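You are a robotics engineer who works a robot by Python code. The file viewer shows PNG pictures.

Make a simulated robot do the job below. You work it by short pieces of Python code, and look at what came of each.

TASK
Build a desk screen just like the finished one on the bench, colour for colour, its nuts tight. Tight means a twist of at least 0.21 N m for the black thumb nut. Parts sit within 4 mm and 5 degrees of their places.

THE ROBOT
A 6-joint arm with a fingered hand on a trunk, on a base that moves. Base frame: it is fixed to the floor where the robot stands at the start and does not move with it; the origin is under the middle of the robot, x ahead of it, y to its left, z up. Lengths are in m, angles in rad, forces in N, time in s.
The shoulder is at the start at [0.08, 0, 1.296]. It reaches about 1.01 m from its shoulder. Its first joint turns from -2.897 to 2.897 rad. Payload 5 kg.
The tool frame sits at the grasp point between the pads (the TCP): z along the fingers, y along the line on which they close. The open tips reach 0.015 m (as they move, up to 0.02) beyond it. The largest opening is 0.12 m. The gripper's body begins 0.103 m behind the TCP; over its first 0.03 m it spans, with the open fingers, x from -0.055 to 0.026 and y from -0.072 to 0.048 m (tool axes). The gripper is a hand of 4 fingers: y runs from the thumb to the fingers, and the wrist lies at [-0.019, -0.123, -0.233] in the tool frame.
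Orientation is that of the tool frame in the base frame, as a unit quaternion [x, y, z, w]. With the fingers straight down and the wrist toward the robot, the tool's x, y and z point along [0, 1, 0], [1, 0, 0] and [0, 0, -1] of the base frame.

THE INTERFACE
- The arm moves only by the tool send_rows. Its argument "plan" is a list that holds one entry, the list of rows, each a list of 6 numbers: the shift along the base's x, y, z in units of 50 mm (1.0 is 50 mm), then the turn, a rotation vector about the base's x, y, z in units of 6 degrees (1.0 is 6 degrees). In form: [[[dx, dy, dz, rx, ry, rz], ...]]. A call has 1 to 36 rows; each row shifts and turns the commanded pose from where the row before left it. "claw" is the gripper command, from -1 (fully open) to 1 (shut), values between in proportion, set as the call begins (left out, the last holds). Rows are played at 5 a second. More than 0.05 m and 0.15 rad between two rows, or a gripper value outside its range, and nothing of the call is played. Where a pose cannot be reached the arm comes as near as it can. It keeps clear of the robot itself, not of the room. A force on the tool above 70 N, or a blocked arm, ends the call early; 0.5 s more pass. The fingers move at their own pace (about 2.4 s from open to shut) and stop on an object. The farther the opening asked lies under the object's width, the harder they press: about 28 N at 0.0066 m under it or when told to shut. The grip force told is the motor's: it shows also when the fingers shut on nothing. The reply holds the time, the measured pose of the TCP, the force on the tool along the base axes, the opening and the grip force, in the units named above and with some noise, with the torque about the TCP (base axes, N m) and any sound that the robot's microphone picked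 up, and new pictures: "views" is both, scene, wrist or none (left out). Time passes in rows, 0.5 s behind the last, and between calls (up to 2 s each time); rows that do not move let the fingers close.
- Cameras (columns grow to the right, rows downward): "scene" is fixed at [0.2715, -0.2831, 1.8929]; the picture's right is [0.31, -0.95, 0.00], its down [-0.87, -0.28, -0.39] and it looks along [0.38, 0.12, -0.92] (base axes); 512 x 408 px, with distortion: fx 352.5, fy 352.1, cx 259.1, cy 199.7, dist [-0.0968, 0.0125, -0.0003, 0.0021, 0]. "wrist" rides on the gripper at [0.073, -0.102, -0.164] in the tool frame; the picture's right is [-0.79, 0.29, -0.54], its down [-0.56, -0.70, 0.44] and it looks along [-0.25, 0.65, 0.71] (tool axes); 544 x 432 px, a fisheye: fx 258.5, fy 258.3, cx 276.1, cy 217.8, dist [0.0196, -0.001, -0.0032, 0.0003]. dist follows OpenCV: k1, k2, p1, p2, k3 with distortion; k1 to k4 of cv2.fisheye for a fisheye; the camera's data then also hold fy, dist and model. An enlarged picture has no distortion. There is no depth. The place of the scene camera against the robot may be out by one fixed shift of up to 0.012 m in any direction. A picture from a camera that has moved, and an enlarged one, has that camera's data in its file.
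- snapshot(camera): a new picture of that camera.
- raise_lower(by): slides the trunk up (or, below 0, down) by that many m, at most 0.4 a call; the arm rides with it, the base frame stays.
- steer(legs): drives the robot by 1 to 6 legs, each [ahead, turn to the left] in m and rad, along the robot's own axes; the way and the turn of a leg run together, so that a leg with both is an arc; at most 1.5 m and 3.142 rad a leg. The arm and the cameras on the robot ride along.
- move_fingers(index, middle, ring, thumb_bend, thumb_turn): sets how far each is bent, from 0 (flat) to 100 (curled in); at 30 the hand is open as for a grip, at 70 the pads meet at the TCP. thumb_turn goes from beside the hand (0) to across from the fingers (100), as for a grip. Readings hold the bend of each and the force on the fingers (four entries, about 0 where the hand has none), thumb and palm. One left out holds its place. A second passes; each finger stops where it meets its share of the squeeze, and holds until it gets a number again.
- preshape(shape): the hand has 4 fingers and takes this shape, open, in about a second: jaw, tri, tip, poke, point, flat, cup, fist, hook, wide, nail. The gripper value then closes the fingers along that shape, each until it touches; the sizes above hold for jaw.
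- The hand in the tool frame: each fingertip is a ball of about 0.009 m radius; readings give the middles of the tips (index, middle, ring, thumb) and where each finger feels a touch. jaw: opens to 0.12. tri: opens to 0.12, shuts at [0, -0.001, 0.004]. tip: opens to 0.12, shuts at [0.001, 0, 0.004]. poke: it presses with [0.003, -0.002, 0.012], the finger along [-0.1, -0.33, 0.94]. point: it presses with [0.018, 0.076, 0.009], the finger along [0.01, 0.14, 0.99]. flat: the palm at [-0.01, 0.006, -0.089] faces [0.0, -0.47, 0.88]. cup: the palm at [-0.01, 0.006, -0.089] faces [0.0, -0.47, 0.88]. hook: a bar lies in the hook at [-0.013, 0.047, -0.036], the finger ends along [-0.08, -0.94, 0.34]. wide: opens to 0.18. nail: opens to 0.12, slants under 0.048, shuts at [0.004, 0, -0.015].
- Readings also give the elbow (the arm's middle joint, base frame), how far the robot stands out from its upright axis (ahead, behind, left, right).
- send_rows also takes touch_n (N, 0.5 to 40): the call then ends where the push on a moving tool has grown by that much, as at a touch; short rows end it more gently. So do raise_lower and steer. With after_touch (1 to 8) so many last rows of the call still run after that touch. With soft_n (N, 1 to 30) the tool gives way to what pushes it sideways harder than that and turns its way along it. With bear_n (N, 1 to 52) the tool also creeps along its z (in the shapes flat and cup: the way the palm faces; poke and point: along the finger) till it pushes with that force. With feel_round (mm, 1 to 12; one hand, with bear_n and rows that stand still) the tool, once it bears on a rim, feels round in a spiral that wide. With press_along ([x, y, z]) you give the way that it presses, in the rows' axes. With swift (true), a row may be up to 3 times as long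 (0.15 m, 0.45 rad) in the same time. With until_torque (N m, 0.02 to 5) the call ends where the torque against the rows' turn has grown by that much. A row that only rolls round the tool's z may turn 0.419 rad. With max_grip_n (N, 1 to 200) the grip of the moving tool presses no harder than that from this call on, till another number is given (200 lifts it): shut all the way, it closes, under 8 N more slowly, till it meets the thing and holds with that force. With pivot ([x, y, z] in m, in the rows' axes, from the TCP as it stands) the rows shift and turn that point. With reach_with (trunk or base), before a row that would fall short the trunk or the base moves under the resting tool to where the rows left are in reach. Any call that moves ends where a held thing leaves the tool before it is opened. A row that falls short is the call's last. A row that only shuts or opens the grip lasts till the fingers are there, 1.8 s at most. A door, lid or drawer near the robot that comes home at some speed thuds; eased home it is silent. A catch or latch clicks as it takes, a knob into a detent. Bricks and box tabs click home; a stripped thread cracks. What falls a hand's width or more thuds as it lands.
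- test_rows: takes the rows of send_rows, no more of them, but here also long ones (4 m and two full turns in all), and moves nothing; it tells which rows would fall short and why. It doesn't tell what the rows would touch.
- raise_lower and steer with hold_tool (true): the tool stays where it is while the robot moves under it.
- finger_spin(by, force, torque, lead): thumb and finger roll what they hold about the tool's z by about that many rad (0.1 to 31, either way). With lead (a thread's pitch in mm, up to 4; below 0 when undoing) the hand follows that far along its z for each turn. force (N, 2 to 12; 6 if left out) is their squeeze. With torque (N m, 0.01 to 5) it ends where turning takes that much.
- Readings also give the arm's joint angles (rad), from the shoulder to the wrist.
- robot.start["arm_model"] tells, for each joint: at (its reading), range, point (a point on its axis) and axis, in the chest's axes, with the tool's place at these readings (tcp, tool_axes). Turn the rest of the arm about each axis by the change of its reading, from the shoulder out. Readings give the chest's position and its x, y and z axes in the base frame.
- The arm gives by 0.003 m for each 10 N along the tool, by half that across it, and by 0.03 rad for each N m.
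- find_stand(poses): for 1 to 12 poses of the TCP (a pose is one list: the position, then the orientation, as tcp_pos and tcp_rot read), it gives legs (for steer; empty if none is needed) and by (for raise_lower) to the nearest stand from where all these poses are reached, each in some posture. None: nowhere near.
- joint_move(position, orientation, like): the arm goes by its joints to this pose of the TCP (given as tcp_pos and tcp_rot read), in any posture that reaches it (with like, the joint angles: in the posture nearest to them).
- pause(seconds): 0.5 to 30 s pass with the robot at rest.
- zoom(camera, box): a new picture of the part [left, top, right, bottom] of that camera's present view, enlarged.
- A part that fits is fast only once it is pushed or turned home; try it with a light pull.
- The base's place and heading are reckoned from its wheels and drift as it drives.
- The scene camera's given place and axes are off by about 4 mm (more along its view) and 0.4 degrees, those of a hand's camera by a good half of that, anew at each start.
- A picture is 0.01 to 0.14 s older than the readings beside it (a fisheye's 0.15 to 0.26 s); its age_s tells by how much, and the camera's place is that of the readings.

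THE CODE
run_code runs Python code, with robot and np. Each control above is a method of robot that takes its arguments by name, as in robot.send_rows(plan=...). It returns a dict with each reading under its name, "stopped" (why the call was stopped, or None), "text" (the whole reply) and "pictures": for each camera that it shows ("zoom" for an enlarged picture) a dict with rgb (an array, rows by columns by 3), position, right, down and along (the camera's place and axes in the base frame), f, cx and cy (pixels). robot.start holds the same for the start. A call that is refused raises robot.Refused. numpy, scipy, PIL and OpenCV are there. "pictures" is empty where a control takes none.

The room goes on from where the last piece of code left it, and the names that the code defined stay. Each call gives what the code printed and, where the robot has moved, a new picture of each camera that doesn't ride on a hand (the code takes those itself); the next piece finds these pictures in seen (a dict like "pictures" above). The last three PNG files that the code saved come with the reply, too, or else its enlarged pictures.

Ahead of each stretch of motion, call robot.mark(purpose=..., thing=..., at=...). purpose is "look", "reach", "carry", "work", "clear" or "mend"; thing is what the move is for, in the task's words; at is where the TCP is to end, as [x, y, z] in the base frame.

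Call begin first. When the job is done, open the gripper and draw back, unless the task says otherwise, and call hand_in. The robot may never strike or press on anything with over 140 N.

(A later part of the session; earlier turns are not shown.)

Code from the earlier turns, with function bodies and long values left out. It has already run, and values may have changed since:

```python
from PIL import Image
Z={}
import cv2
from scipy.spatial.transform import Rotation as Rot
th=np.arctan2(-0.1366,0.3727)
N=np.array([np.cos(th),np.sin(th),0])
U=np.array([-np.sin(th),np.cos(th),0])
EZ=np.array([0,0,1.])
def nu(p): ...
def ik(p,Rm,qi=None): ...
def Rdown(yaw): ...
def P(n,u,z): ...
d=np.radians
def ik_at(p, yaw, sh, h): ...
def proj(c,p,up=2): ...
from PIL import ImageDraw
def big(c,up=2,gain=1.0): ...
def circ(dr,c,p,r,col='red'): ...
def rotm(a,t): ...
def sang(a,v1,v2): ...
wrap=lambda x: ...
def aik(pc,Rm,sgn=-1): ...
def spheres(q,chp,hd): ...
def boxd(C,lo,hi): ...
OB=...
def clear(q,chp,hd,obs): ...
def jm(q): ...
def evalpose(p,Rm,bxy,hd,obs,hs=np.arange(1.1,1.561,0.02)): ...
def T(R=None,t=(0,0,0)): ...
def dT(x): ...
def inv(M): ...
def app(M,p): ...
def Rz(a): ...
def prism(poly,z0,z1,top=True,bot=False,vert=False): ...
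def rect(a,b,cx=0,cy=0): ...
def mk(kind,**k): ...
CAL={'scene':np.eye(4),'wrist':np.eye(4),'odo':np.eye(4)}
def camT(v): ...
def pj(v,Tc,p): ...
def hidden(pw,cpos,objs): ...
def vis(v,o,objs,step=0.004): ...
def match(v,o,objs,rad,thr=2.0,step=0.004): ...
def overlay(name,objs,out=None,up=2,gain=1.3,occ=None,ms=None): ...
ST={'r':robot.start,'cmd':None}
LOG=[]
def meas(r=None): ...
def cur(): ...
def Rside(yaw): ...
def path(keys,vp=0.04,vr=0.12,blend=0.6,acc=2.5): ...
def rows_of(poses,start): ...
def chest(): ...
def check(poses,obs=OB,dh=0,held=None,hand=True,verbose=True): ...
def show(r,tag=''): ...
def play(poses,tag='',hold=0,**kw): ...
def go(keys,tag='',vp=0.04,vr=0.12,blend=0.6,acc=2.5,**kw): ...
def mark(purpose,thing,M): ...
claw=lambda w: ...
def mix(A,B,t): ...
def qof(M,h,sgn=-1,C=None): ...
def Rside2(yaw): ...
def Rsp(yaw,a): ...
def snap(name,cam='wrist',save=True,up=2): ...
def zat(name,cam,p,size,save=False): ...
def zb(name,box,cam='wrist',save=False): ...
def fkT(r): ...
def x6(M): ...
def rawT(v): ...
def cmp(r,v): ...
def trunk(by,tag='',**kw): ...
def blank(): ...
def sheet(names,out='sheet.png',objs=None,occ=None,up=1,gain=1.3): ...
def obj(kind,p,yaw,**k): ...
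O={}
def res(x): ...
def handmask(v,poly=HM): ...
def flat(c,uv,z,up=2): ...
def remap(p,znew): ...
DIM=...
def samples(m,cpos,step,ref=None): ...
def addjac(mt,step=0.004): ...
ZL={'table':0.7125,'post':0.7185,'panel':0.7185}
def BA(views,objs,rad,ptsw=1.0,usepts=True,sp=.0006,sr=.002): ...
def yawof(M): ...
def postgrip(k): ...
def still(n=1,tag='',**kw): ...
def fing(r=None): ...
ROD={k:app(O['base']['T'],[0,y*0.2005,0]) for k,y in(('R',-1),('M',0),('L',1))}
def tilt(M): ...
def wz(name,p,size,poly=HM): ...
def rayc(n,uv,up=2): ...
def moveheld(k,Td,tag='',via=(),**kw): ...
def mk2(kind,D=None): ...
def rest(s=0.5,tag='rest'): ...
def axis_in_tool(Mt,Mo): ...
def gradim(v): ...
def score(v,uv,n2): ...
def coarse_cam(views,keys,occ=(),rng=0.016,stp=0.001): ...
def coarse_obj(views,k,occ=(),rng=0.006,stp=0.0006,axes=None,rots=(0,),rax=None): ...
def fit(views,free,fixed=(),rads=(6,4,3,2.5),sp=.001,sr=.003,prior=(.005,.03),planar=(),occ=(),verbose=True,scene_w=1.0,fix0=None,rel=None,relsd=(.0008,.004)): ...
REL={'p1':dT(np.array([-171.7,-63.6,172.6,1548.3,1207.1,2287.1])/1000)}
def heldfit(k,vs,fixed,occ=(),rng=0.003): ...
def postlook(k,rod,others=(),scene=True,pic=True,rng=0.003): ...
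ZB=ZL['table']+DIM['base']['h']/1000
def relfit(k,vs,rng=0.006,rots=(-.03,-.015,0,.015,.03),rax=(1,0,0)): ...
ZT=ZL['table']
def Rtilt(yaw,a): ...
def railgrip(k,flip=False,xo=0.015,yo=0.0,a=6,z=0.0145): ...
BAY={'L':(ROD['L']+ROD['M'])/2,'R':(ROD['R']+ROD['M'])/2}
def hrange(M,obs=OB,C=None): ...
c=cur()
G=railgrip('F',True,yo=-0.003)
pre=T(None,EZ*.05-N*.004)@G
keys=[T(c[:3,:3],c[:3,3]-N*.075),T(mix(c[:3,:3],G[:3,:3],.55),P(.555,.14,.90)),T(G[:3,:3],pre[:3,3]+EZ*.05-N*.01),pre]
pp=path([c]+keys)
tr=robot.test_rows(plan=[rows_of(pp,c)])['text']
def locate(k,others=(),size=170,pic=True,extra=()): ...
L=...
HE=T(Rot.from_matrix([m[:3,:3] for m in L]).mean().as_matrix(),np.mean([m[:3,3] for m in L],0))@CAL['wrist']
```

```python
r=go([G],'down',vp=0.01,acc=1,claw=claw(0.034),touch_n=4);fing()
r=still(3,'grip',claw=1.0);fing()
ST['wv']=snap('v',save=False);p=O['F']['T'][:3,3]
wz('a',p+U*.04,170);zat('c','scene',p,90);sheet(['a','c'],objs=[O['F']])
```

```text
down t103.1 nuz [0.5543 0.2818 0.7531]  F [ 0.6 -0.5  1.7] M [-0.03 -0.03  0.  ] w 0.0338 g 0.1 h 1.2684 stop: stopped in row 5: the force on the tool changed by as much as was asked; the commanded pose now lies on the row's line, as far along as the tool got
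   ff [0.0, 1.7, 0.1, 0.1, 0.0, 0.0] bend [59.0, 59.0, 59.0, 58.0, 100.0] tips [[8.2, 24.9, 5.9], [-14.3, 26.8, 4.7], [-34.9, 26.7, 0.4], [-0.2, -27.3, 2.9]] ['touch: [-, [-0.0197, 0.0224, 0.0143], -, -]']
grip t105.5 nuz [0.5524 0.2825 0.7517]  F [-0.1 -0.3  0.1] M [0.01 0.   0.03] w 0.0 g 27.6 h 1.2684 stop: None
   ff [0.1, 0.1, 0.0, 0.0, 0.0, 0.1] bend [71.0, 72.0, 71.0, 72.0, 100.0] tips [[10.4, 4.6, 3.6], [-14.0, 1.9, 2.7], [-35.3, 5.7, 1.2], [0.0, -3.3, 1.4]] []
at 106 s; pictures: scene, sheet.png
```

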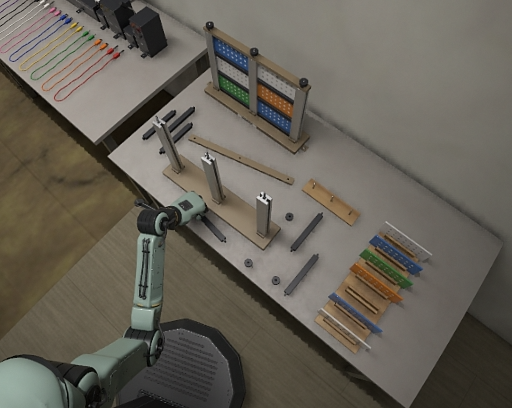

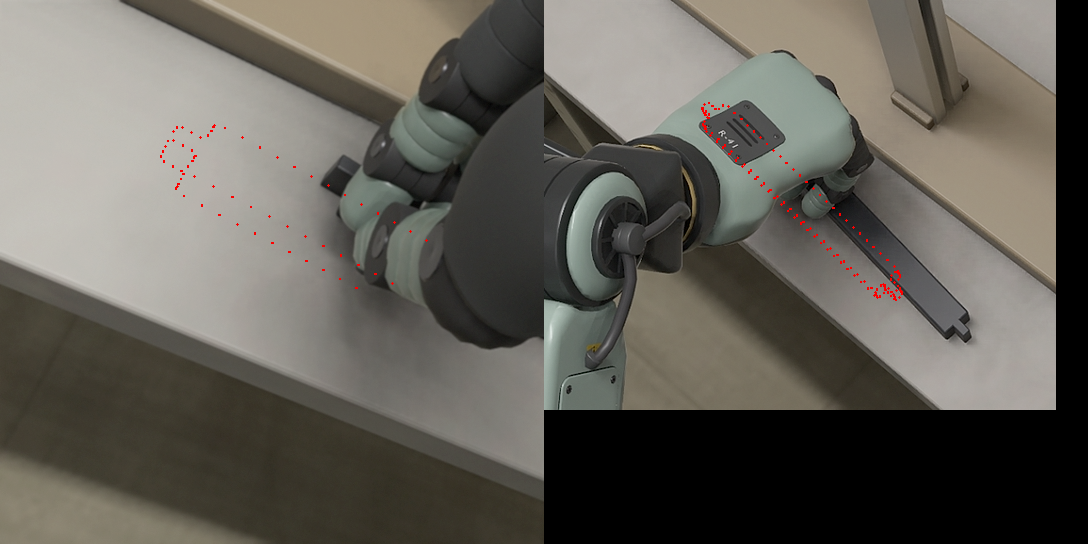

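```python
print(LOG[-2]['text']);print(LOG[-1]['text'])
Fold=O['F']['T'].copy()
O['F']['T']=T(Rz(d(2)),(0,0,0))@O['F']['T'];O['F']['T'][:3,3]=P(.572,.21,ZT)
coarse_obj(['c'],'F',rng=0.02,stp=0.001,axes=(N,U),rots=np.radians(np.arange(-8,8.1,1)))
fit(['c','a'],[],['base'],planar=['F'])
print(nu(O['F']['T'][:3,3]),yawof(O['F']['T']))
sheet(['a','c'],objs=[O['F'],O['base']],up=2)
```

```text
t: 103.1
tcp_pos: [0.6174, 0.0738, 0.7531]
tcp_rot: [0.848, 0.528, 0.046, -0.025]
wrist_force: [0.4, -0.7, 1.7]
ft_torque: [-0.04, -0.02, 0.0]
gripper_width: 0.0338
finger_force: 0.1
shape: jaw
bend: [59.0, 59.0, 59.0, 58.0, 100.0]
finger forces: [0.0, 1.7, 0.1, 0.1, 0.0, 0.0]
fingertips: [[0.0082, 0.0249, 0.0059], [-0.0143, 0.0268, 0.0047], [-0.0349, 0.0267, 0.0004], [-0.0002, -0.0273, 0.0029]]
touch: [-, [-0.0197, 0.0224, 0.0143], -, -]
joint angles: [-0.218, 0.134, 0.0, 1.881, -0.323, -1.438, 0.66]
elbow: [0.1687, 0.021, 0.869]
joints allow a turn about the tool's z of: [1.047, -2.443]
trunk travel left (down, up): [-0.547, 0.293]
robot x, y, heading: [0.0004, 0.0041, -0.007]
stands out: [0.678, 0.296, 0.338, 0.338]
chest position: [-0.0005, 0.0009, 1.2684]
chest axes: [[1.0, 0.0, 0.0004], [0.0, 1.0, 0.0001], [-0.0004, -0.0001, 1.0]]
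stopped in row 5: the force on the tool changed by as much as was asked; the commanded pose now lies on the row's line, as far along as the tool got
t: 105.5
tcp_pos: [0.6159, 0.0751, 0.7517]
tcp_rot: [0.848, 0.528, 0.046, -0.026]
wrist_force: [-0.2, -0.2, 0.1]
mean force: [0.12, -0.15, 1.18]
ft_torque: [0.01, 0.0, 0.03]
gripper_width: 0.0
finger_force: 27.6
shape: jaw
bend: [71.0, 72.0, 71.0, 72.0, 100.0]
finger forces: [0.1, 0.1, 0.0, 0.0, 0.0, 0.1]
fingertips: [[0.0104, 0.0046, 0.0036], [-0.014, 0.0019, 0.0027], [-0.0353, 0.0057, 0.0012], [0.0, -0.0033, 0.0014]]
joint angles: [-0.216, 0.134, 0.0, 1.881, -0.321, -1.438, 0.66]
elbow: [0.1687, 0.021, 0.869]
joints allow a turn about the tool's z of: [1.047, -2.443]
trunk travel left (down, up): [-0.547, 0.293]
robot x, y, heading: [0.0004, 0.0041, -0.007]
stands out: [0.663, 0.296, 0.338, 0.338]
chest position: [-0.0001, 0.001, 1.2684]
chest axes: [[1.0, 0.0, 0.0], [0.0, 1.0, 0.0], [0.0, 0.0, 1.0]]
  fix [ 0.2  1.1 -0.1 -2.3  0.3 -0.6] d [ 0.1 -0.4 -6.8] sd [0.1 0.4 2.4]
   c/F:59/101 c/base:63/130 a/F:14/34
[0.566  0.2134 0.7166] 171.61548354533
at 106 s; pictures: none, as the robot has not moved
```

View /workdir/runs/start0/sheet.png

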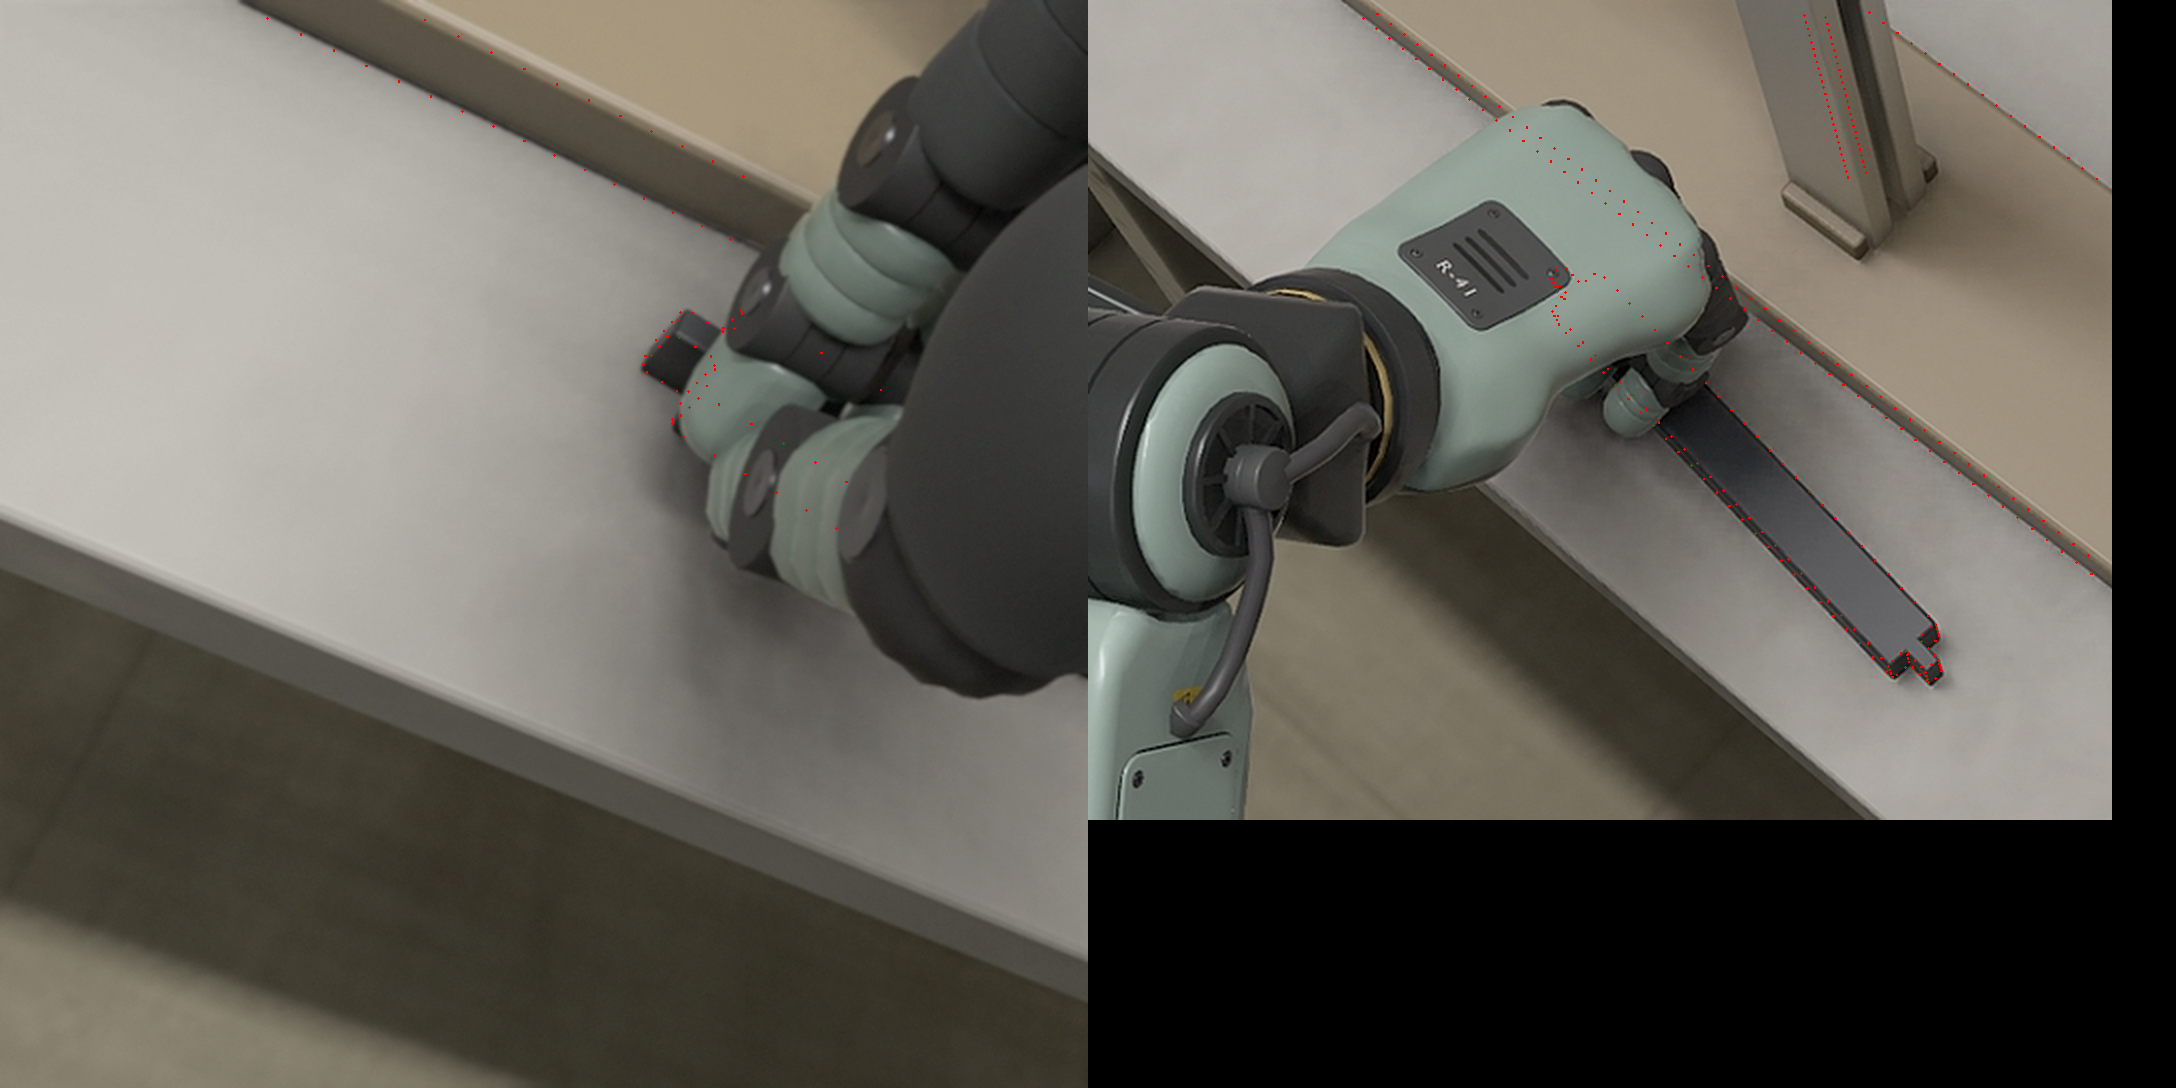

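```python
def tipsov(name,r=None,up=2,gain=1.4):
    r=r or ST['r'];v=Z[name];im=big(v,up,gain);dr=ImageDraw.Draw(im);Tc=camT(v)
    Mt=Tc@inv(HE) if v['cam']=='wrist' else CAL['odo']@meas(r)
    for tp in r['fingertips']:
        p=app(Mt,tp);uv=(pj(v,Tc,p[None])[0]+.5)*up-.5;rr=up*v['f']*.009/((p-Tc[:3,3])@Tc[:3,2])
        dr.ellipse([uv[0]-rr,uv[1]-rr,uv[0]+rr,uv[1]+rr],outline='cyan')
    return im
zat('e','scene',ROD['L']+EZ*.1,100);zat('f','scene',ROD['R']+EZ*.1,100)
B0=O['base']['T'].copy()
fit(['c','e','f'],[],[],planar=['base'],occ=['p1','p2','p3']);print('base moved',x6(inv(B0)@O['base']['T']))
A=tipsov('a').crop((500,150,1088,750));B=tipsov('c').crop((350,200,800,600)).resize((675,600))
S=Image.new('RGB',(1263,600));S.paste(A,(0,0));S.paste(B,(588,0));S.save('sheet2.png')
sheet(['e','f'],objs=[O[k] for k in('base','p1','p2','p3')],up=2)
```

```text
fix [0. 0. 0. 0. 0. 0.] d [0.2 0.3 0.9] sd [0.1 0.2 0.9]
   c/base:64/89 e/base:81/96 f/base:125/130
base moved [0.2 0.3 0.  0.  0.  0.9]
at 106 s; pictures: sheet2.png
```

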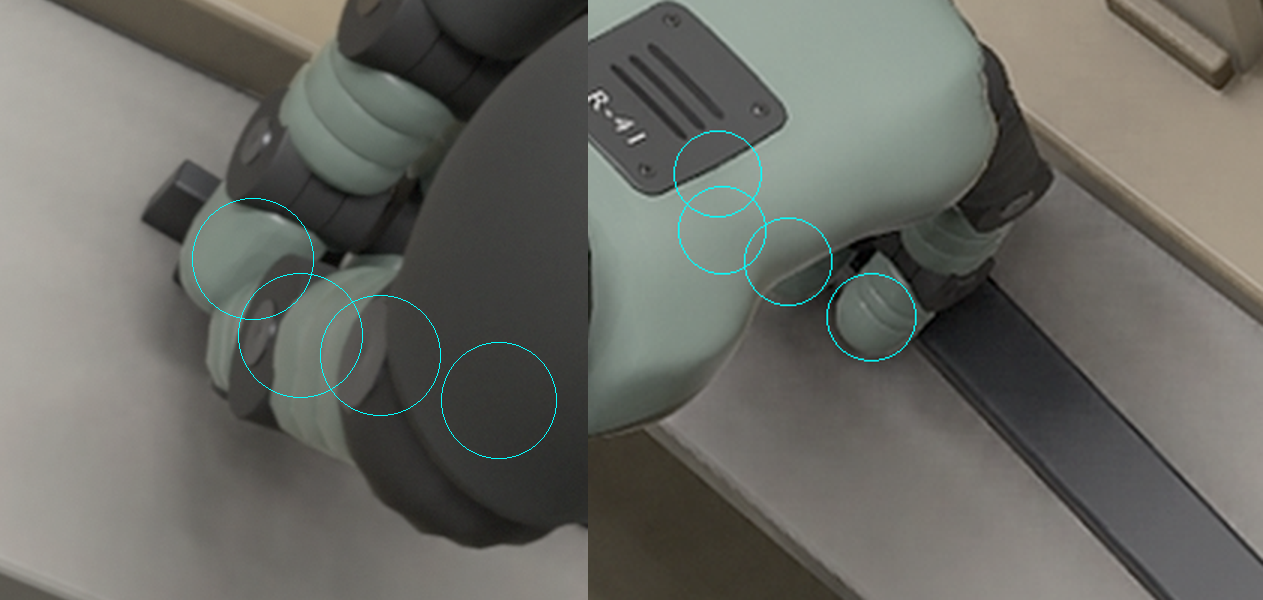

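```python
c=cur();M=O['F']['T'];yw=np.arctan2(M[1,0],M[0,0])+np.pi;R=Rdown(yw)
Tp=T(Rtilt(yw,d(6)),np.r_[M[:2,3],0.756]+R[:,0]*.024-R[:,1]*.003)
mark('mend','first rail',T(None,-EZ*.011)@Tp)
r=go([T(None,EZ*.008)@c,Tp],'over',vp=0.02,blend=0.3,acc=1)
r=go([T(None,-EZ*.014)@Tp],'touch',vp=0.002,acc=1,touch_n=2);fing()
ST['wv']=snap('v',save=False);p=O['F']['T'][:3,3]
wz('a',p+U*.04,170);zat('c','scene',p,90);sheet(['a','c'],objs=[O['F']])
```

```text
over t106.8 nuz [0.5657 0.2359 0.7557]  err mm [-0.9 -1.7 -0.3] mrad [-1.  5. -6.] F [0.6 0.3 0.6] M [-0.03  0.01  0.  ] w 0.0 g 27.9 h 1.2684 stop: None
touch t108.3 nuz [0.5667 0.2375 0.7497]  F [-0.5  0.3  0.7] M [ 0.01  0.01 -0.02] w 0.0 g 28.1 h 1.2684 stop: stopped in row 5: the force on the tool changed by as much as was asked; the commanded pose now lies on the row's line, as far along as the tool got
   ff [0.1, 0.1, 0.0, 0.0, 0.0, 0.1] bend [70.0, 72.0, 71.0, 72.0, 100.0] tips [[7.5, 6.1, 5.6], [-14.0, 1.9, 2.7], [-35.6, 4.7, 1.0], [-1.5, -4.2, 1.8]] []
at 108 s; pictures: scene, sheet.png
```

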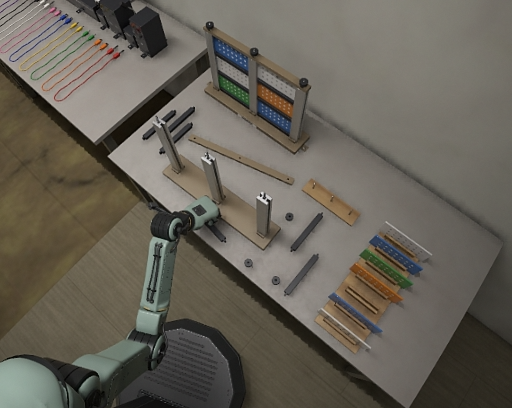

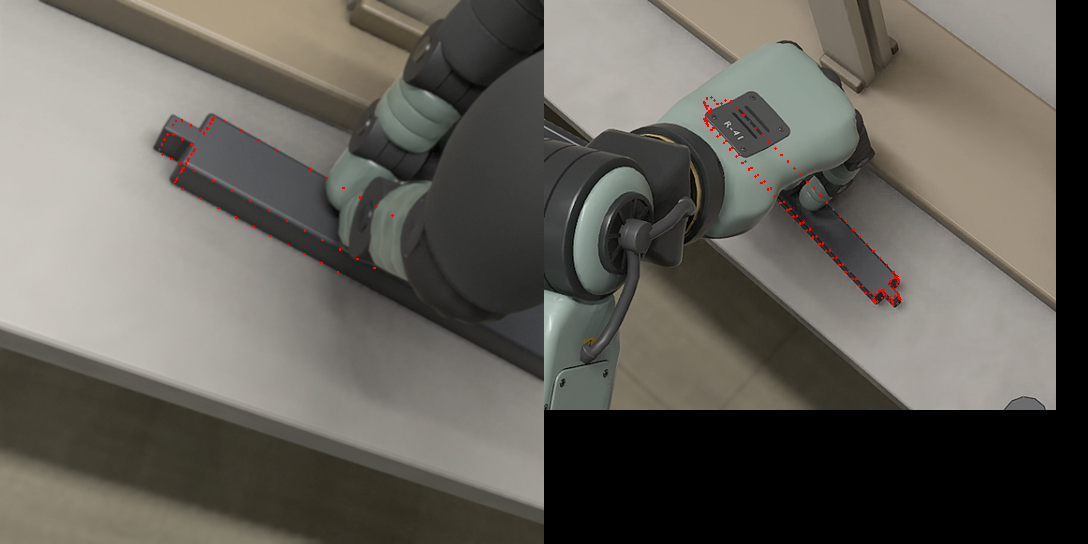

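```python
r=robot.send_rows(plan=[[[0.]*6]*4],bear_n=3,press_along=[0,0,-1]);ST['r']=r;LOG.append(r);ST['cmd']=None;show(r,'bear');fing()
print(r['text'].split('\n')[-1], r.get('touch'))
def touches(r=None):
    r=r or ST['r'];M=CAL['odo']@meas(r)
    for t in r.get('touch') or []:
        try: print('   touch at',nu(app(M,np.array(t,float))))
        except Exception: pass
touches()
```

```text
bear t109.2 nuz [0.5668 0.2375 0.7496]  F [ 0.  -0.1  2.9] M [-0.03 -0.02 -0.02] w 0.0 g 27.7 h 1.2684 stop: None
   ff [0.1, 0.0, 0.1, 0.1, 0.0, 0.1] bend [70.0, 72.0, 71.0, 72.0, 100.0] tips [[7.5, 6.1, 5.6], [-14.0, 1.9, 2.7], [-35.6, 4.7, 1.0], [-1.5, -4.2, 1.8]] []
chest axes: [[1.0, 0.0, 0.0002], [0.0, 1.0, 0.0], [-0.0002, 0.0, 1.0]] None
at 109 s; pictures: scene
```

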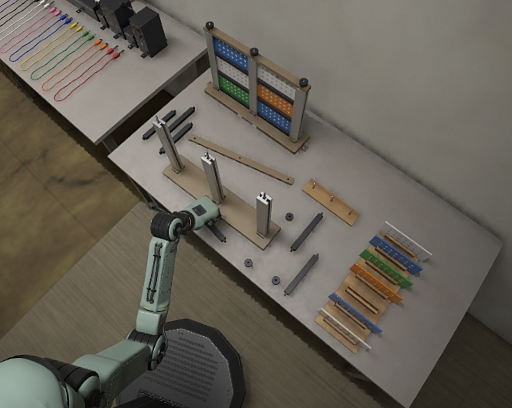

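```python
A=tipsov('v4b',LOG[3],up=3).crop((900,150,1500,750));B=tipsov('wB',robot.start).crop((520,520,1088,1088));C_=tipsov('v4b',LOG[3],up=3).crop((800,750,1400,1350))
S=Image.new('RGB',(1768,600));S.paste(A,(0,0));S.paste(B,(600,0));S.paste(C_,(1168,0));S.save('sheet2.png')
print(LOG[3]['fingertips'],LOG[1]['fingertips'],LOG[0]['fingertips'],robot.start['fingertips'],Z['v4b']['f'],Z['wB']['f'])
```

```text
[[0.0079, 0.0382, 0.0044], [-0.0141, 0.0385, 0.0041], [-0.0366, 0.0395, -0.0001], [-0.0007, -0.0387, 0.003]] [[0.0079, 0.0382, 0.0044], [-0.0141, 0.0385, 0.0041], [-0.0366, 0.0395, -0.0001], [-0.0007, -0.0387, 0.003]] [[0.0079, 0.0382, 0.0044], [-0.0141, 0.0385, 0.0041], [-0.0366, 0.0395, -0.0001], [-0.0007, -0.0387, 0.003]] [[0.0076, 0.0677, 0.0044], [-0.014, 0.069, 0.0054], [-0.0357, 0.0689, 0.0], [0.0, -0.0692, 0.0017]] 603.1 1522.0
at 109 s; pictures: sheet2.png
```

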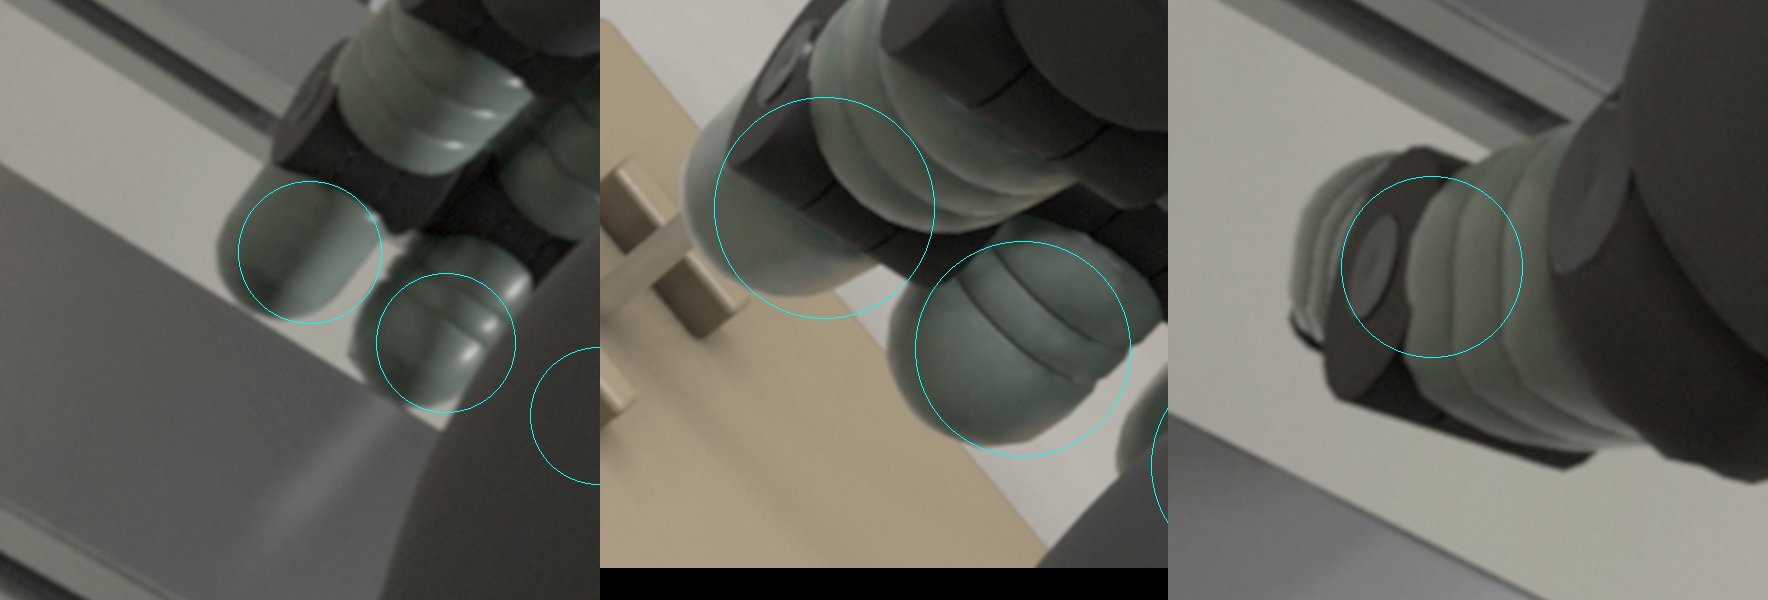

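```python
DEL=np.array([0.0015,0.0017,0.0035])  # where the real TCP shows in the camera's world, tool axes
c=cur();pv=O['F']['T'][:3,3].copy();pv[2]=c[2,3]
D=T(None,pv-N*.017)@T(Rz(d(6)))@T(None,-pv)
mark('mend','first rail',D@c)
r=go([D@c],'draw',vp=0.004,vr=0.03,acc=1,bear_n=3,press_along=[0,0,-1])
Fp=O['F']['T'].copy();O['F']['T']=D@O['F']['T']
def relocate(k,size=90,rng=0.012,name='c'):
    zat(name,'scene',O[k]['T'][:3,3],size)
    coarse_obj([name],k,rng=rng,stp=0.0008,axes=(N,U),rots=np.radians(np.arange(-6,6.1,1)))
    fit([name],[],[],planar=[k]);print(' ',k,nu(O[k]['T'][:3,3]),yawof(O[k]['T']).round(2))
relocate('F');sheet(['c'],objs=[O['F']],up=2)
```

```text
draw t110.7 nuz [0.5488 0.2361 0.7501]  F [ 0.7 -0.4  2.7] M [-0.02 -0.04 -0.02] w 0.0 g 28.2 h 1.2684 stop: None
  fix [0. 0. 0. 0. 0. 0.] d [-0.3 -0.6  0.9] sd [0.2 0.3 2.6]
   c/F:36/101
  F [0.555  0.214  0.7166] 176.67
at 111 s; pictures: scene, sheet.png
```

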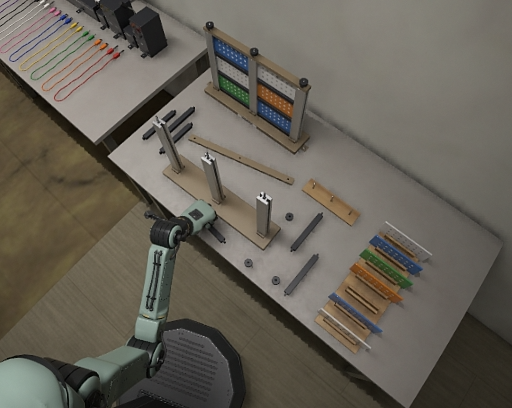

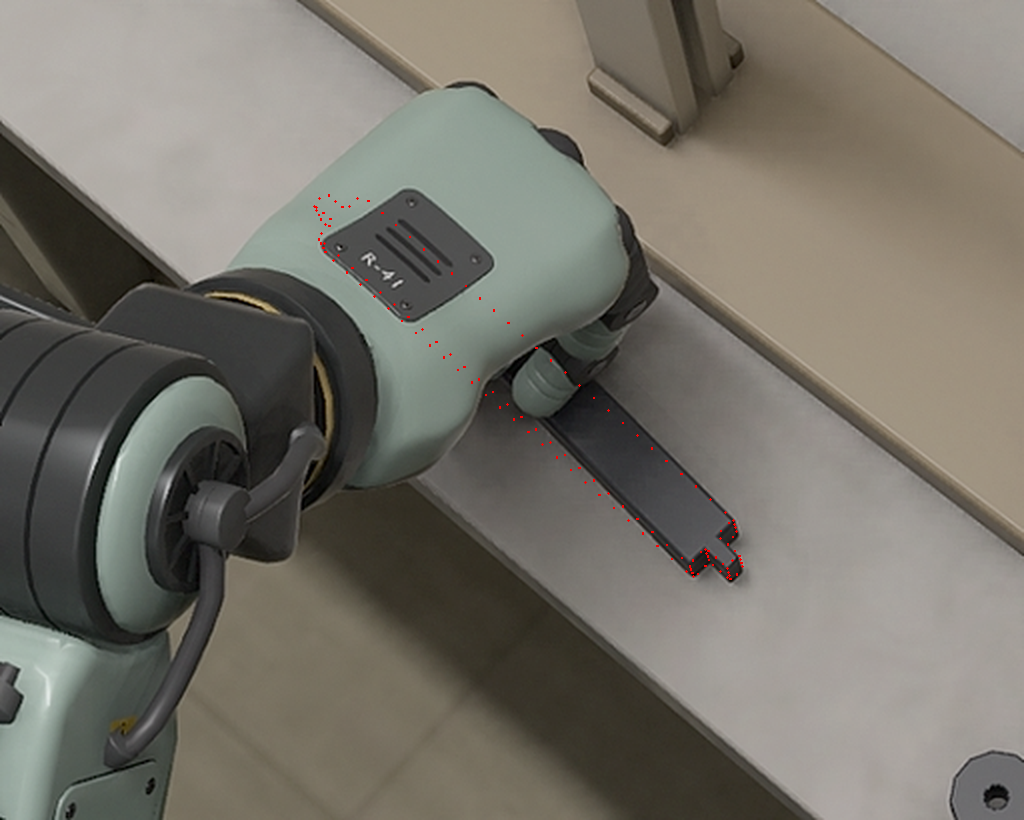

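```python
O['F']['T']=Fp.copy()
ST['wv']=snap('v',save=False);p=O['F']['T'][:3,3]
wz('a',p+U*.04,170)
coarse_obj(['c','a'],'F',rng=0.012,stp=0.0008,axes=(N,U),rots=np.radians(np.arange(-3,6.1,1)))
fit(['c','a'],[],['base'],planar=['F']);print(nu(O['F']['T'][:3,3]),yawof(O['F']['T']))
sheet(['a','c'],objs=[O['F']])
```

```text
fix [ 1.2 -0.4  0.6  1.5  2.9  0.3] d [ -1.5   0.3 -10.4] sd [0.2 0.4 2.4]
   c/F:45/101 c/base:57/93 a/F:33/45
[0.5603 0.2137 0.7166] 173.02161466748458
at 111 s; pictures: sheet.png
```

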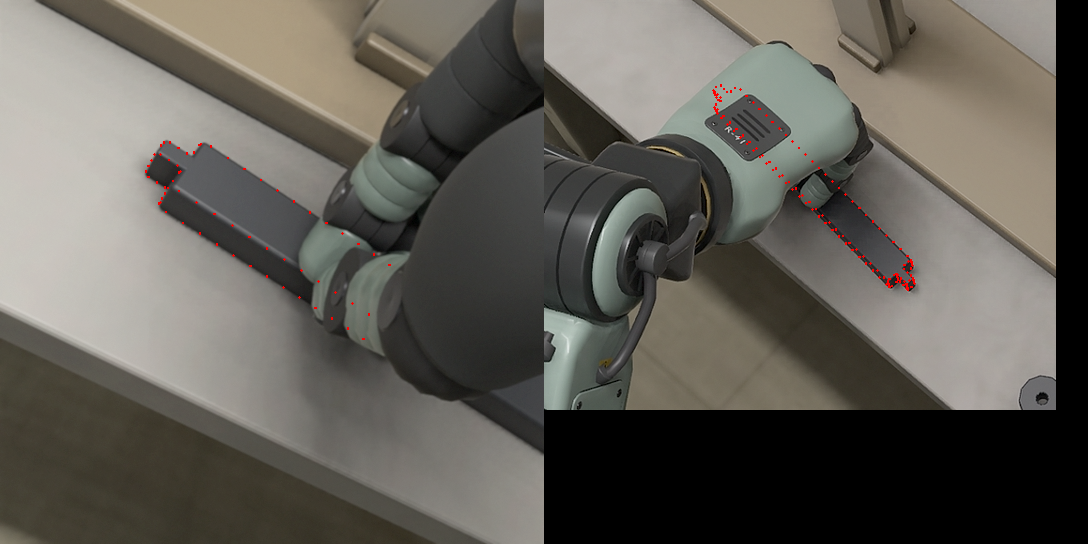

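```python
def phys(M): return M@T(None,-DEL)   # command that puts the real TCP at M
c=cur();G=phys(railgrip('F',True,xo=0.010,yo=-0.0075,z=0.0155))
yv=G[:3,1]*np.array([1,1,0]);G1=T(None,yv*.005+EZ*.007)@G;G2=T(None,yv*.005+EZ*.026)@G
print(nu(G[:3,3]))
mark('mend','first rail',G)
r=go([T(None,EZ*.010)@c,G2],'open',vp=0.006,acc=1,blend=0.3,claw=claw(0.036),hold=2);fing()
Fq=O['F']['T'].copy();ST['wv']=snap('v',save=False);wz('a',O['F']['T'][:3,3]+U*.04,170);zat('c','scene',O['F']['T'][:3,3],90)
fit(['c','a'],[],['base'],planar=['F']);print(x6(inv(Fq)@O['F']['T']))
if np.linalg.norm(O['F']['T'][:3,3]-Fq[:3,3])<0.002:
    r=go([G1,G],'down',vp=0.004,acc=1,blend=0.3,touch_n=3);fing()
    ST['wv']=snap('v',save=False);wz('a',O['F']['T'][:3,3]+U*.03,130);zat('c','scene',O['F']['T'][:3,3],86)
sheet(['a','c'],objs=[O['F']])
```

```text
[0.5521 0.2229 0.7354]
open t112.4 nuz [0.5554 0.2229 0.7604]  err mm [-1.7  0.5 -1. ] mrad [-1.  0.  4.] F [-0.3  0.8 -0.5] M [ 0.   -0.01 -0.01] w 0.0355 g 0.1 h 1.2684 stop: None
   ff [0.1, 0.0, 0.0, 0.0, 0.1, 0.0] bend [58.0, 58.0, 58.0, 58.0, 100.0] tips [[7.8, 27.4, 4.9], [-13.7, 26.3, 3.9], [-35.2, 26.7, 0.1], [0.1, -28.4, 3.9]] []
  fix [ 0.3  0.8  0.7 -0.6  1.1 -0.6] d [-0.5 -0.  -4.5] sd [0.1 0.3 2. ]
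   c/F:55/101 c/base:61/110 a/F:46/49
[-0.5 -0.   0.   0.   0.  -4.5]
down t114.8 nuz [0.5512 0.2241 0.7361]  F [-0.4  0.1  2.2] M [-0.04 -0.05  0.02] w 0.0354 g 0.1 h 1.2684 stop: stopped in row 8: the force on the tool changed by as much as was asked; the commanded pose now lies on the row's line, as far along as the tool got
   ff [0.0, 2.1, 0.0, 0.1, 0.0, 0.1] bend [58.0, 58.0, 58.0, 58.0, 100.0] tips [[7.8, 27.4, 4.9], [-14.4, 27.8, 5.1], [-35.2, 26.7, 0.1], [0.1, -28.4, 3.9]] ['touch: [-, [-0.02, 0.0232, 0.0133], -, -]']
at 115 s; pictures: scene, sheet.png
```

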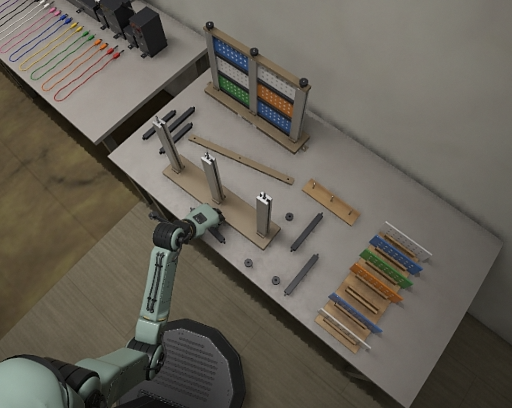

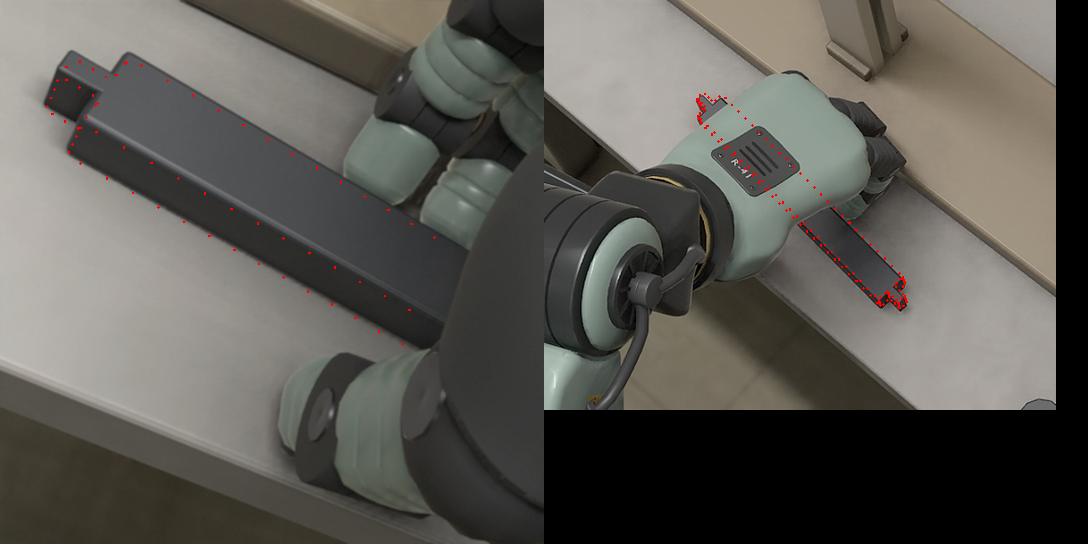

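```python
DEL[2]=0.004
r=still(3,'grip',claw=1.0);fing()
ST['wv']=snap('v',save=False);wz('a',O['F']['T'][:3,3]+U*.03,130);zat('c','scene',O['F']['T'][:3,3],86)
sheet(['a','c'],objs=[O['F']])
```

```text
grip t116.5 nuz [0.5511 0.2239 0.7356]  F [-0.2 -0.8  0.2] M [-0.01 -0.03 -0.01] w 0.014 g 27.9 h 1.2684 stop: None
   ff [16.4, 6.9, 3.6, 0.1, 27.0, 0.1] bend [65.0, 66.0, 68.0, 65.0, 100.0] tips [[7.9, 16.4, 5.1], [-12.9, 14.3, 3.8], [-36.0, 11.5, 0.3], [2.7, -16.6, 2.5]] ['touch: [[0.0088, 0.0109, 0.0047], [-0.0129, 0.009, 0.0037], [-0.0351, 0.0056, 0.0004], [0.0012, -0.0103, 0.0028]]']
at 117 s; pictures: scene, sheet.png
```

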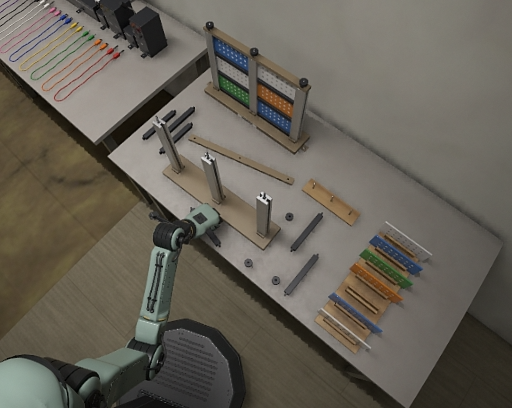

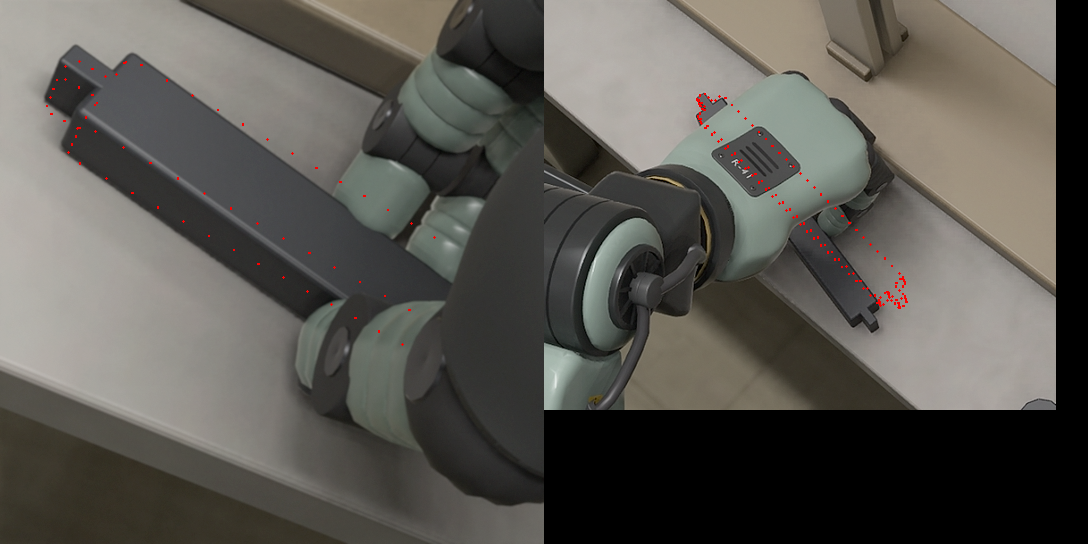

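```python
DIM['rail']['h']=15.3
for k in('F','L1','L2','L3','R1','R2'):O[k]['m']=mk2('rail');O[k]['c']=np.array([0,0,.008])
O['F']['T']=O['F']['T']@T(Rz(np.pi))   # same part, frame turned so that x points away from the robot
p=O['F']['T'][:3,3].copy();O['F']['T']=T(Rz(d(-7))@O['F']['T'][:3,:3],p-N*.009)
x=coarse_cam(['a'],['base']);coarse_obj(['c','a'],'F',rng=0.005,stp=0.0006,axes=(N,U),rots=np.radians(np.arange(-3,3.1,.5)))
fit(['c','a'],['F'],['base'],fix0=x,prior=(.002,.02));print(nu(O['F']['T'][:3,3]),yawof(O['F']['T']),tilt(O['F']['T']))
REL['F']=inv(camT('a'))@O['F']['T'];print(x6(REL['F']))
mark('carry','first rail',np.r_[BAY['L'][:2],0.755])
r=trunk(0.24,'up');fing()
ST['wv']=snap('v',save=False);M=camT(ST['wv'])@REL['F'];wz('a',app(M,[0,.05,.008]),130);zat('c','scene',M[:3,3],86)
for n in('a',):Z[n]['fix']=np.eye(4)
O['F']['T']=M;coarse_obj(['a'],'F',rng=0.004,stp=0.0004,rots=np.radians(np.arange(-3,3.1,.5)))
fit(['a','c'],['F'],[],prior=(.002,.03));REL['F']=inv(camT('a'))@O['F']['T']
print(nu(O['F']['T'][:3,3]),yawof(O['F']['T']),tilt(O['F']['T']),x6(REL['F']))
sheet(['a','c'],objs=[O['F']])
```

```text
fix [ 0.1  1.4  0.8 -2.5  0.4 -0.2] d [-0.5 -1.2  1.5  0.3 45.2  2.9] sd [0.2 0.4 0.9 6.1 8.4 1.7]
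   c/F:61/101 c/base:61/100 a/F:28/45
[0.5498 0.2156 0.7181] -14.070263044562713 [ 2.5  -0.65]
[   -3.3    56.6   216.1  2377.3 -1247.2  1037.8]
up t119.9 nuz [0.5515 0.2237 0.9752]  F [0.1 0.3 0.3] M [ 0.01 -0.01  0.  ] w 0.013 g 28.3 h 1.5049 stop: None
   ff [15.4, 7.0, 4.3, 0.0, 26.6, 0.0] bend [65.0, 66.0, 68.0, 65.0, 100.0] tips [[8.5, 16.7, 5.0], [-13.8, 14.4, 4.9], [-35.9, 13.0, -0.3], [0.9, -16.9, 3.3]] ['touch: [[0.0084, 0.0112, 0.0053], [-0.0128, 0.0081, 0.0036], [-0.0344, 0.006, 0.0], [0.0003, -0.0103, 0.0031]]']
  fix [ 0.   1.2 -0.6 -3.1 -0.6  0.6] d [-1.4 -1.  -1.1 -3.4 -8.9 -7.2] sd [0.2 0.6 1.1 6.8 7.6 2.6]
   a/F:41/45 c/F:43/100
[0.5505 0.216  0.9573] -13.456870730898048 [ 1.88 -0.47] [   -3.9    56.6   217.   2380.  -1267.4  1026.3]
at 120 s; pictures: scene, sheet.png
```

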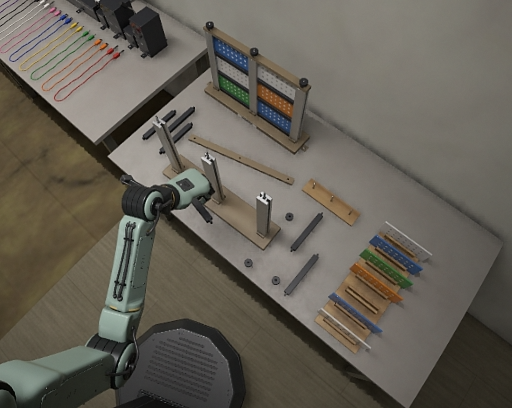

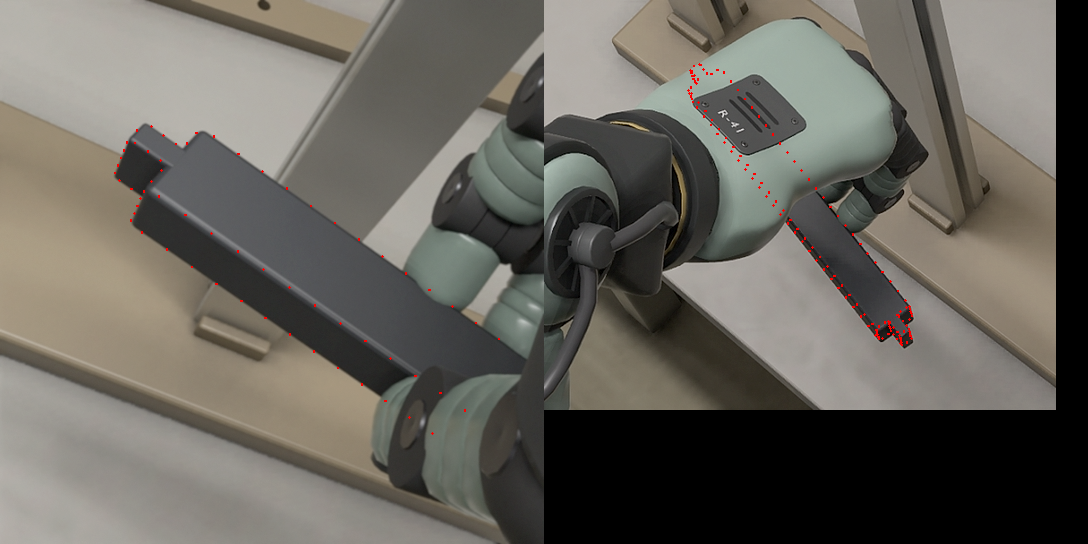

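```python
def armmask(v,r=None):
    r=r or ST['r'];Mt=CAL['odo']@meas(r)@T(None,DEL);S=[]
    for x in(-.04,-.014,.012):
        for y,z,rr in[(.03,-.085,.022),(.01,-.10,.024),(-.012,-.118,.026),(-.035,-.135,.026)]:S.append((app(Mt,[x,y,z]),rr))
    tp=np.array(r['fingertips'])
    for t in tp[:3]:
        ch=[t,t+[0,.016,-.011],np.array([t[0],.052+.35*t[1],-.042]),np.array([t[0],.035,-.08])]
        for a,b in zip(ch[:-1],ch[1:]):
            for s in(0,.33,.66):S.append((app(Mt,a+(b-a)*s),.0115))
    for s in np.linspace(0,1,7):S.append((app(Mt,tp[3]+(np.array([-.005,-.055,-.09])-tp[3])*s),.012+.01*s))
    C=CAL['odo']@T(np.array(r['chest axes']).T,r['chest position']);_,Cw,rr=spheres(np.array(r['joint angles']),C[:3,3],np.arctan2(C[1,0],C[0,0]))
    S+=list(zip(Cw,rr));Tc=camT(v);m=np.zeros(v['rgb'].shape[:2],np.uint8)
    for p,rr in S:
        dep=(p-Tc[:3,3])@Tc[:3,2]
        if dep<0.1:continue
        uv=pj(v,Tc,p[None])[0]
        if np.abs(uv).max()<5000:cv2.circle(m,(int(uv[0]),int(uv[1])),int(v['f']*rr/dep*1.05),1,-1)
    v['mask']=m>0
def sz(name,p,size=86):
    v=zat(name,'scene',p,size);armmask(v);return v
PH=DIM['post']['h']/1000;ZP=ZB+PH
POSTS={'L':('p1','p2'),'R':('p2','p3')}
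for k in('p1','p2','p3'):O[k]['c']=np.array([0,0,PH])
def grooves(b):
    a,c=POSTS[b];gl=app(O[a]['T'],[0,-.013,PH]);gr=app(O[c]['T'],[0,.013,PH]);return gl,gr
def slotT(b,dz=0):
    gl,gr=grooves(b);v=gl-gr;return T(Rz(np.arctan2(v[1],v[0])-np.pi/2),np.r_[((gl+gr)/2)[:2],ZP+dz])
def baylook(k,b,pic=True,rng=0.003,rots=np.radians([-1.5,-1,-.5,0,.5,1,1.5]),others=()):
    ST['wv']=snap('v',save=False);gl,gr=grooves(b);M=camT(ST['wv'])@REL[k];H=.008 if O[k]['kind']=='rail' else .035
    wz('a',gl+EZ*.006-U*.01,84);wz('b',app(M,[0,.045,H]),170);wz('b2',gr+EZ*.004,110);sz('c',gr+U*.03+EZ*.01);sz('d',gl)
    wv=['a','b','b2'];ps=list(POSTS[b]);fx=['base']+[p for p in('p1','p2','p3') if p not in ps]+list(others)
    O[k]['T']=M;x=coarse_cam(wv,ps+['base'],[k]);O[k]['T']=camT('a')@REL[k]
    coarse_obj(wv,k,rng=rng,stp=0.0003,rots=rots,occ=ps)
    fit(wv+['c','d'],[k],fx,planar=ps,rads=(7,4,3,2.5),fix0=x,prior=(.0015,.02));REL[k]=inv(camT('a'))@O[k]['T']
    gl,gr=grooves(b);S=inv(slotT(b))@O[k]['T']
    print('  ends (across, along, up) L',(app(S,[0,.087,0])*1000-[0,87,0]).round(1),'R',(app(S,[0,-.087,0])*1000+[0,87,0]).round(1),'roll %.1f'%np.degrees(S[0,2]),'gap %.1f'%(np.linalg.norm(gl-gr)*1000),'posts',[(nu(O[p]['T'][:3,3])[:2].round(4).tolist(),round(float(yawof(O[p]['T'])),1)) for p in ps])
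    print('  rel',x6(REL[k]))
    if pic:sheet(['a','b2','c'],objs=[O[j] for j in [k]+ps+['base']])
    else:blank()
    return S
Td=slotT('L',0.011);V=T(None,-N*.07+EZ*.012)@Td
c=cur();Hd=inv(O['F']['T'])@c;check(path([c,V@Hd,Td@Hd]),held=[(app(inv(Hd),[0,y,.008]),.011) for y in(-.08,0,.08)])
moveheld('F',Td,'over bay',via=[V],hold=2,vp=0.03)
S=baylook('F','L')
```

```text
8 rows; clear {'h:rL': (6, 7), 'h:rM': (6, 7), 'h:pL': (8, 7), 'h:pM': (8, 7)} max dq [0.04 0.08 0.   0.11 0.02 0.05 0.03] q6 -1.5 -1.39 end q [-0.18  0.45  0.    1.6  -0.18 -1.39  0.42]
over bay t122.7 nuz [0.6588 0.3504 1.0547]  err mm [ 1.1 -0.4  1.3] mrad [-0.  4.  6.] F [-0.2 -0.4 -0.5] M [ 0.01 -0.02 -0.05] w 0.0127 g 27.7 h 1.5049 stop: None
  fix [-1.1  0.3  0.8 -1.4  3.8 -2. ] d [-0.   0.4 -1.3 -2.  -5.3  1.1  0.8  1.   3.6 -0.4  0.6 -0.5] sd [0.2 0.1 0.3 3.8 5.4 2.2 0.1 0.1 2.5 0.1 0.1 4. ]
   a/F:27/30 a/p1:69/89 b/F:40/45 b/p1:160/209 b/base:22/52 b2/F:12/14 b2/p2:52/66 b2/base:17/42 b2/p3:16/45 c/F:43/51 c/p1:119/133 c/p2:106/124 c/base:56/63 d/F:32/36 d/p1:51/65 d/p2:4/4
  ends (across, along, up) L [-1.6 -0.4  9.3] R [ 2.9 -0.4 10.2] roll -0.4 gap 174.9 posts [([0.6603, 0.4442], 0.0), ([0.6584, 0.2433], -0.2)]
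  rel [   -3.6    56.7   217.   2376.6 -1293.7  1024.1]
at 123 s; pictures: scene, sheet.png
```

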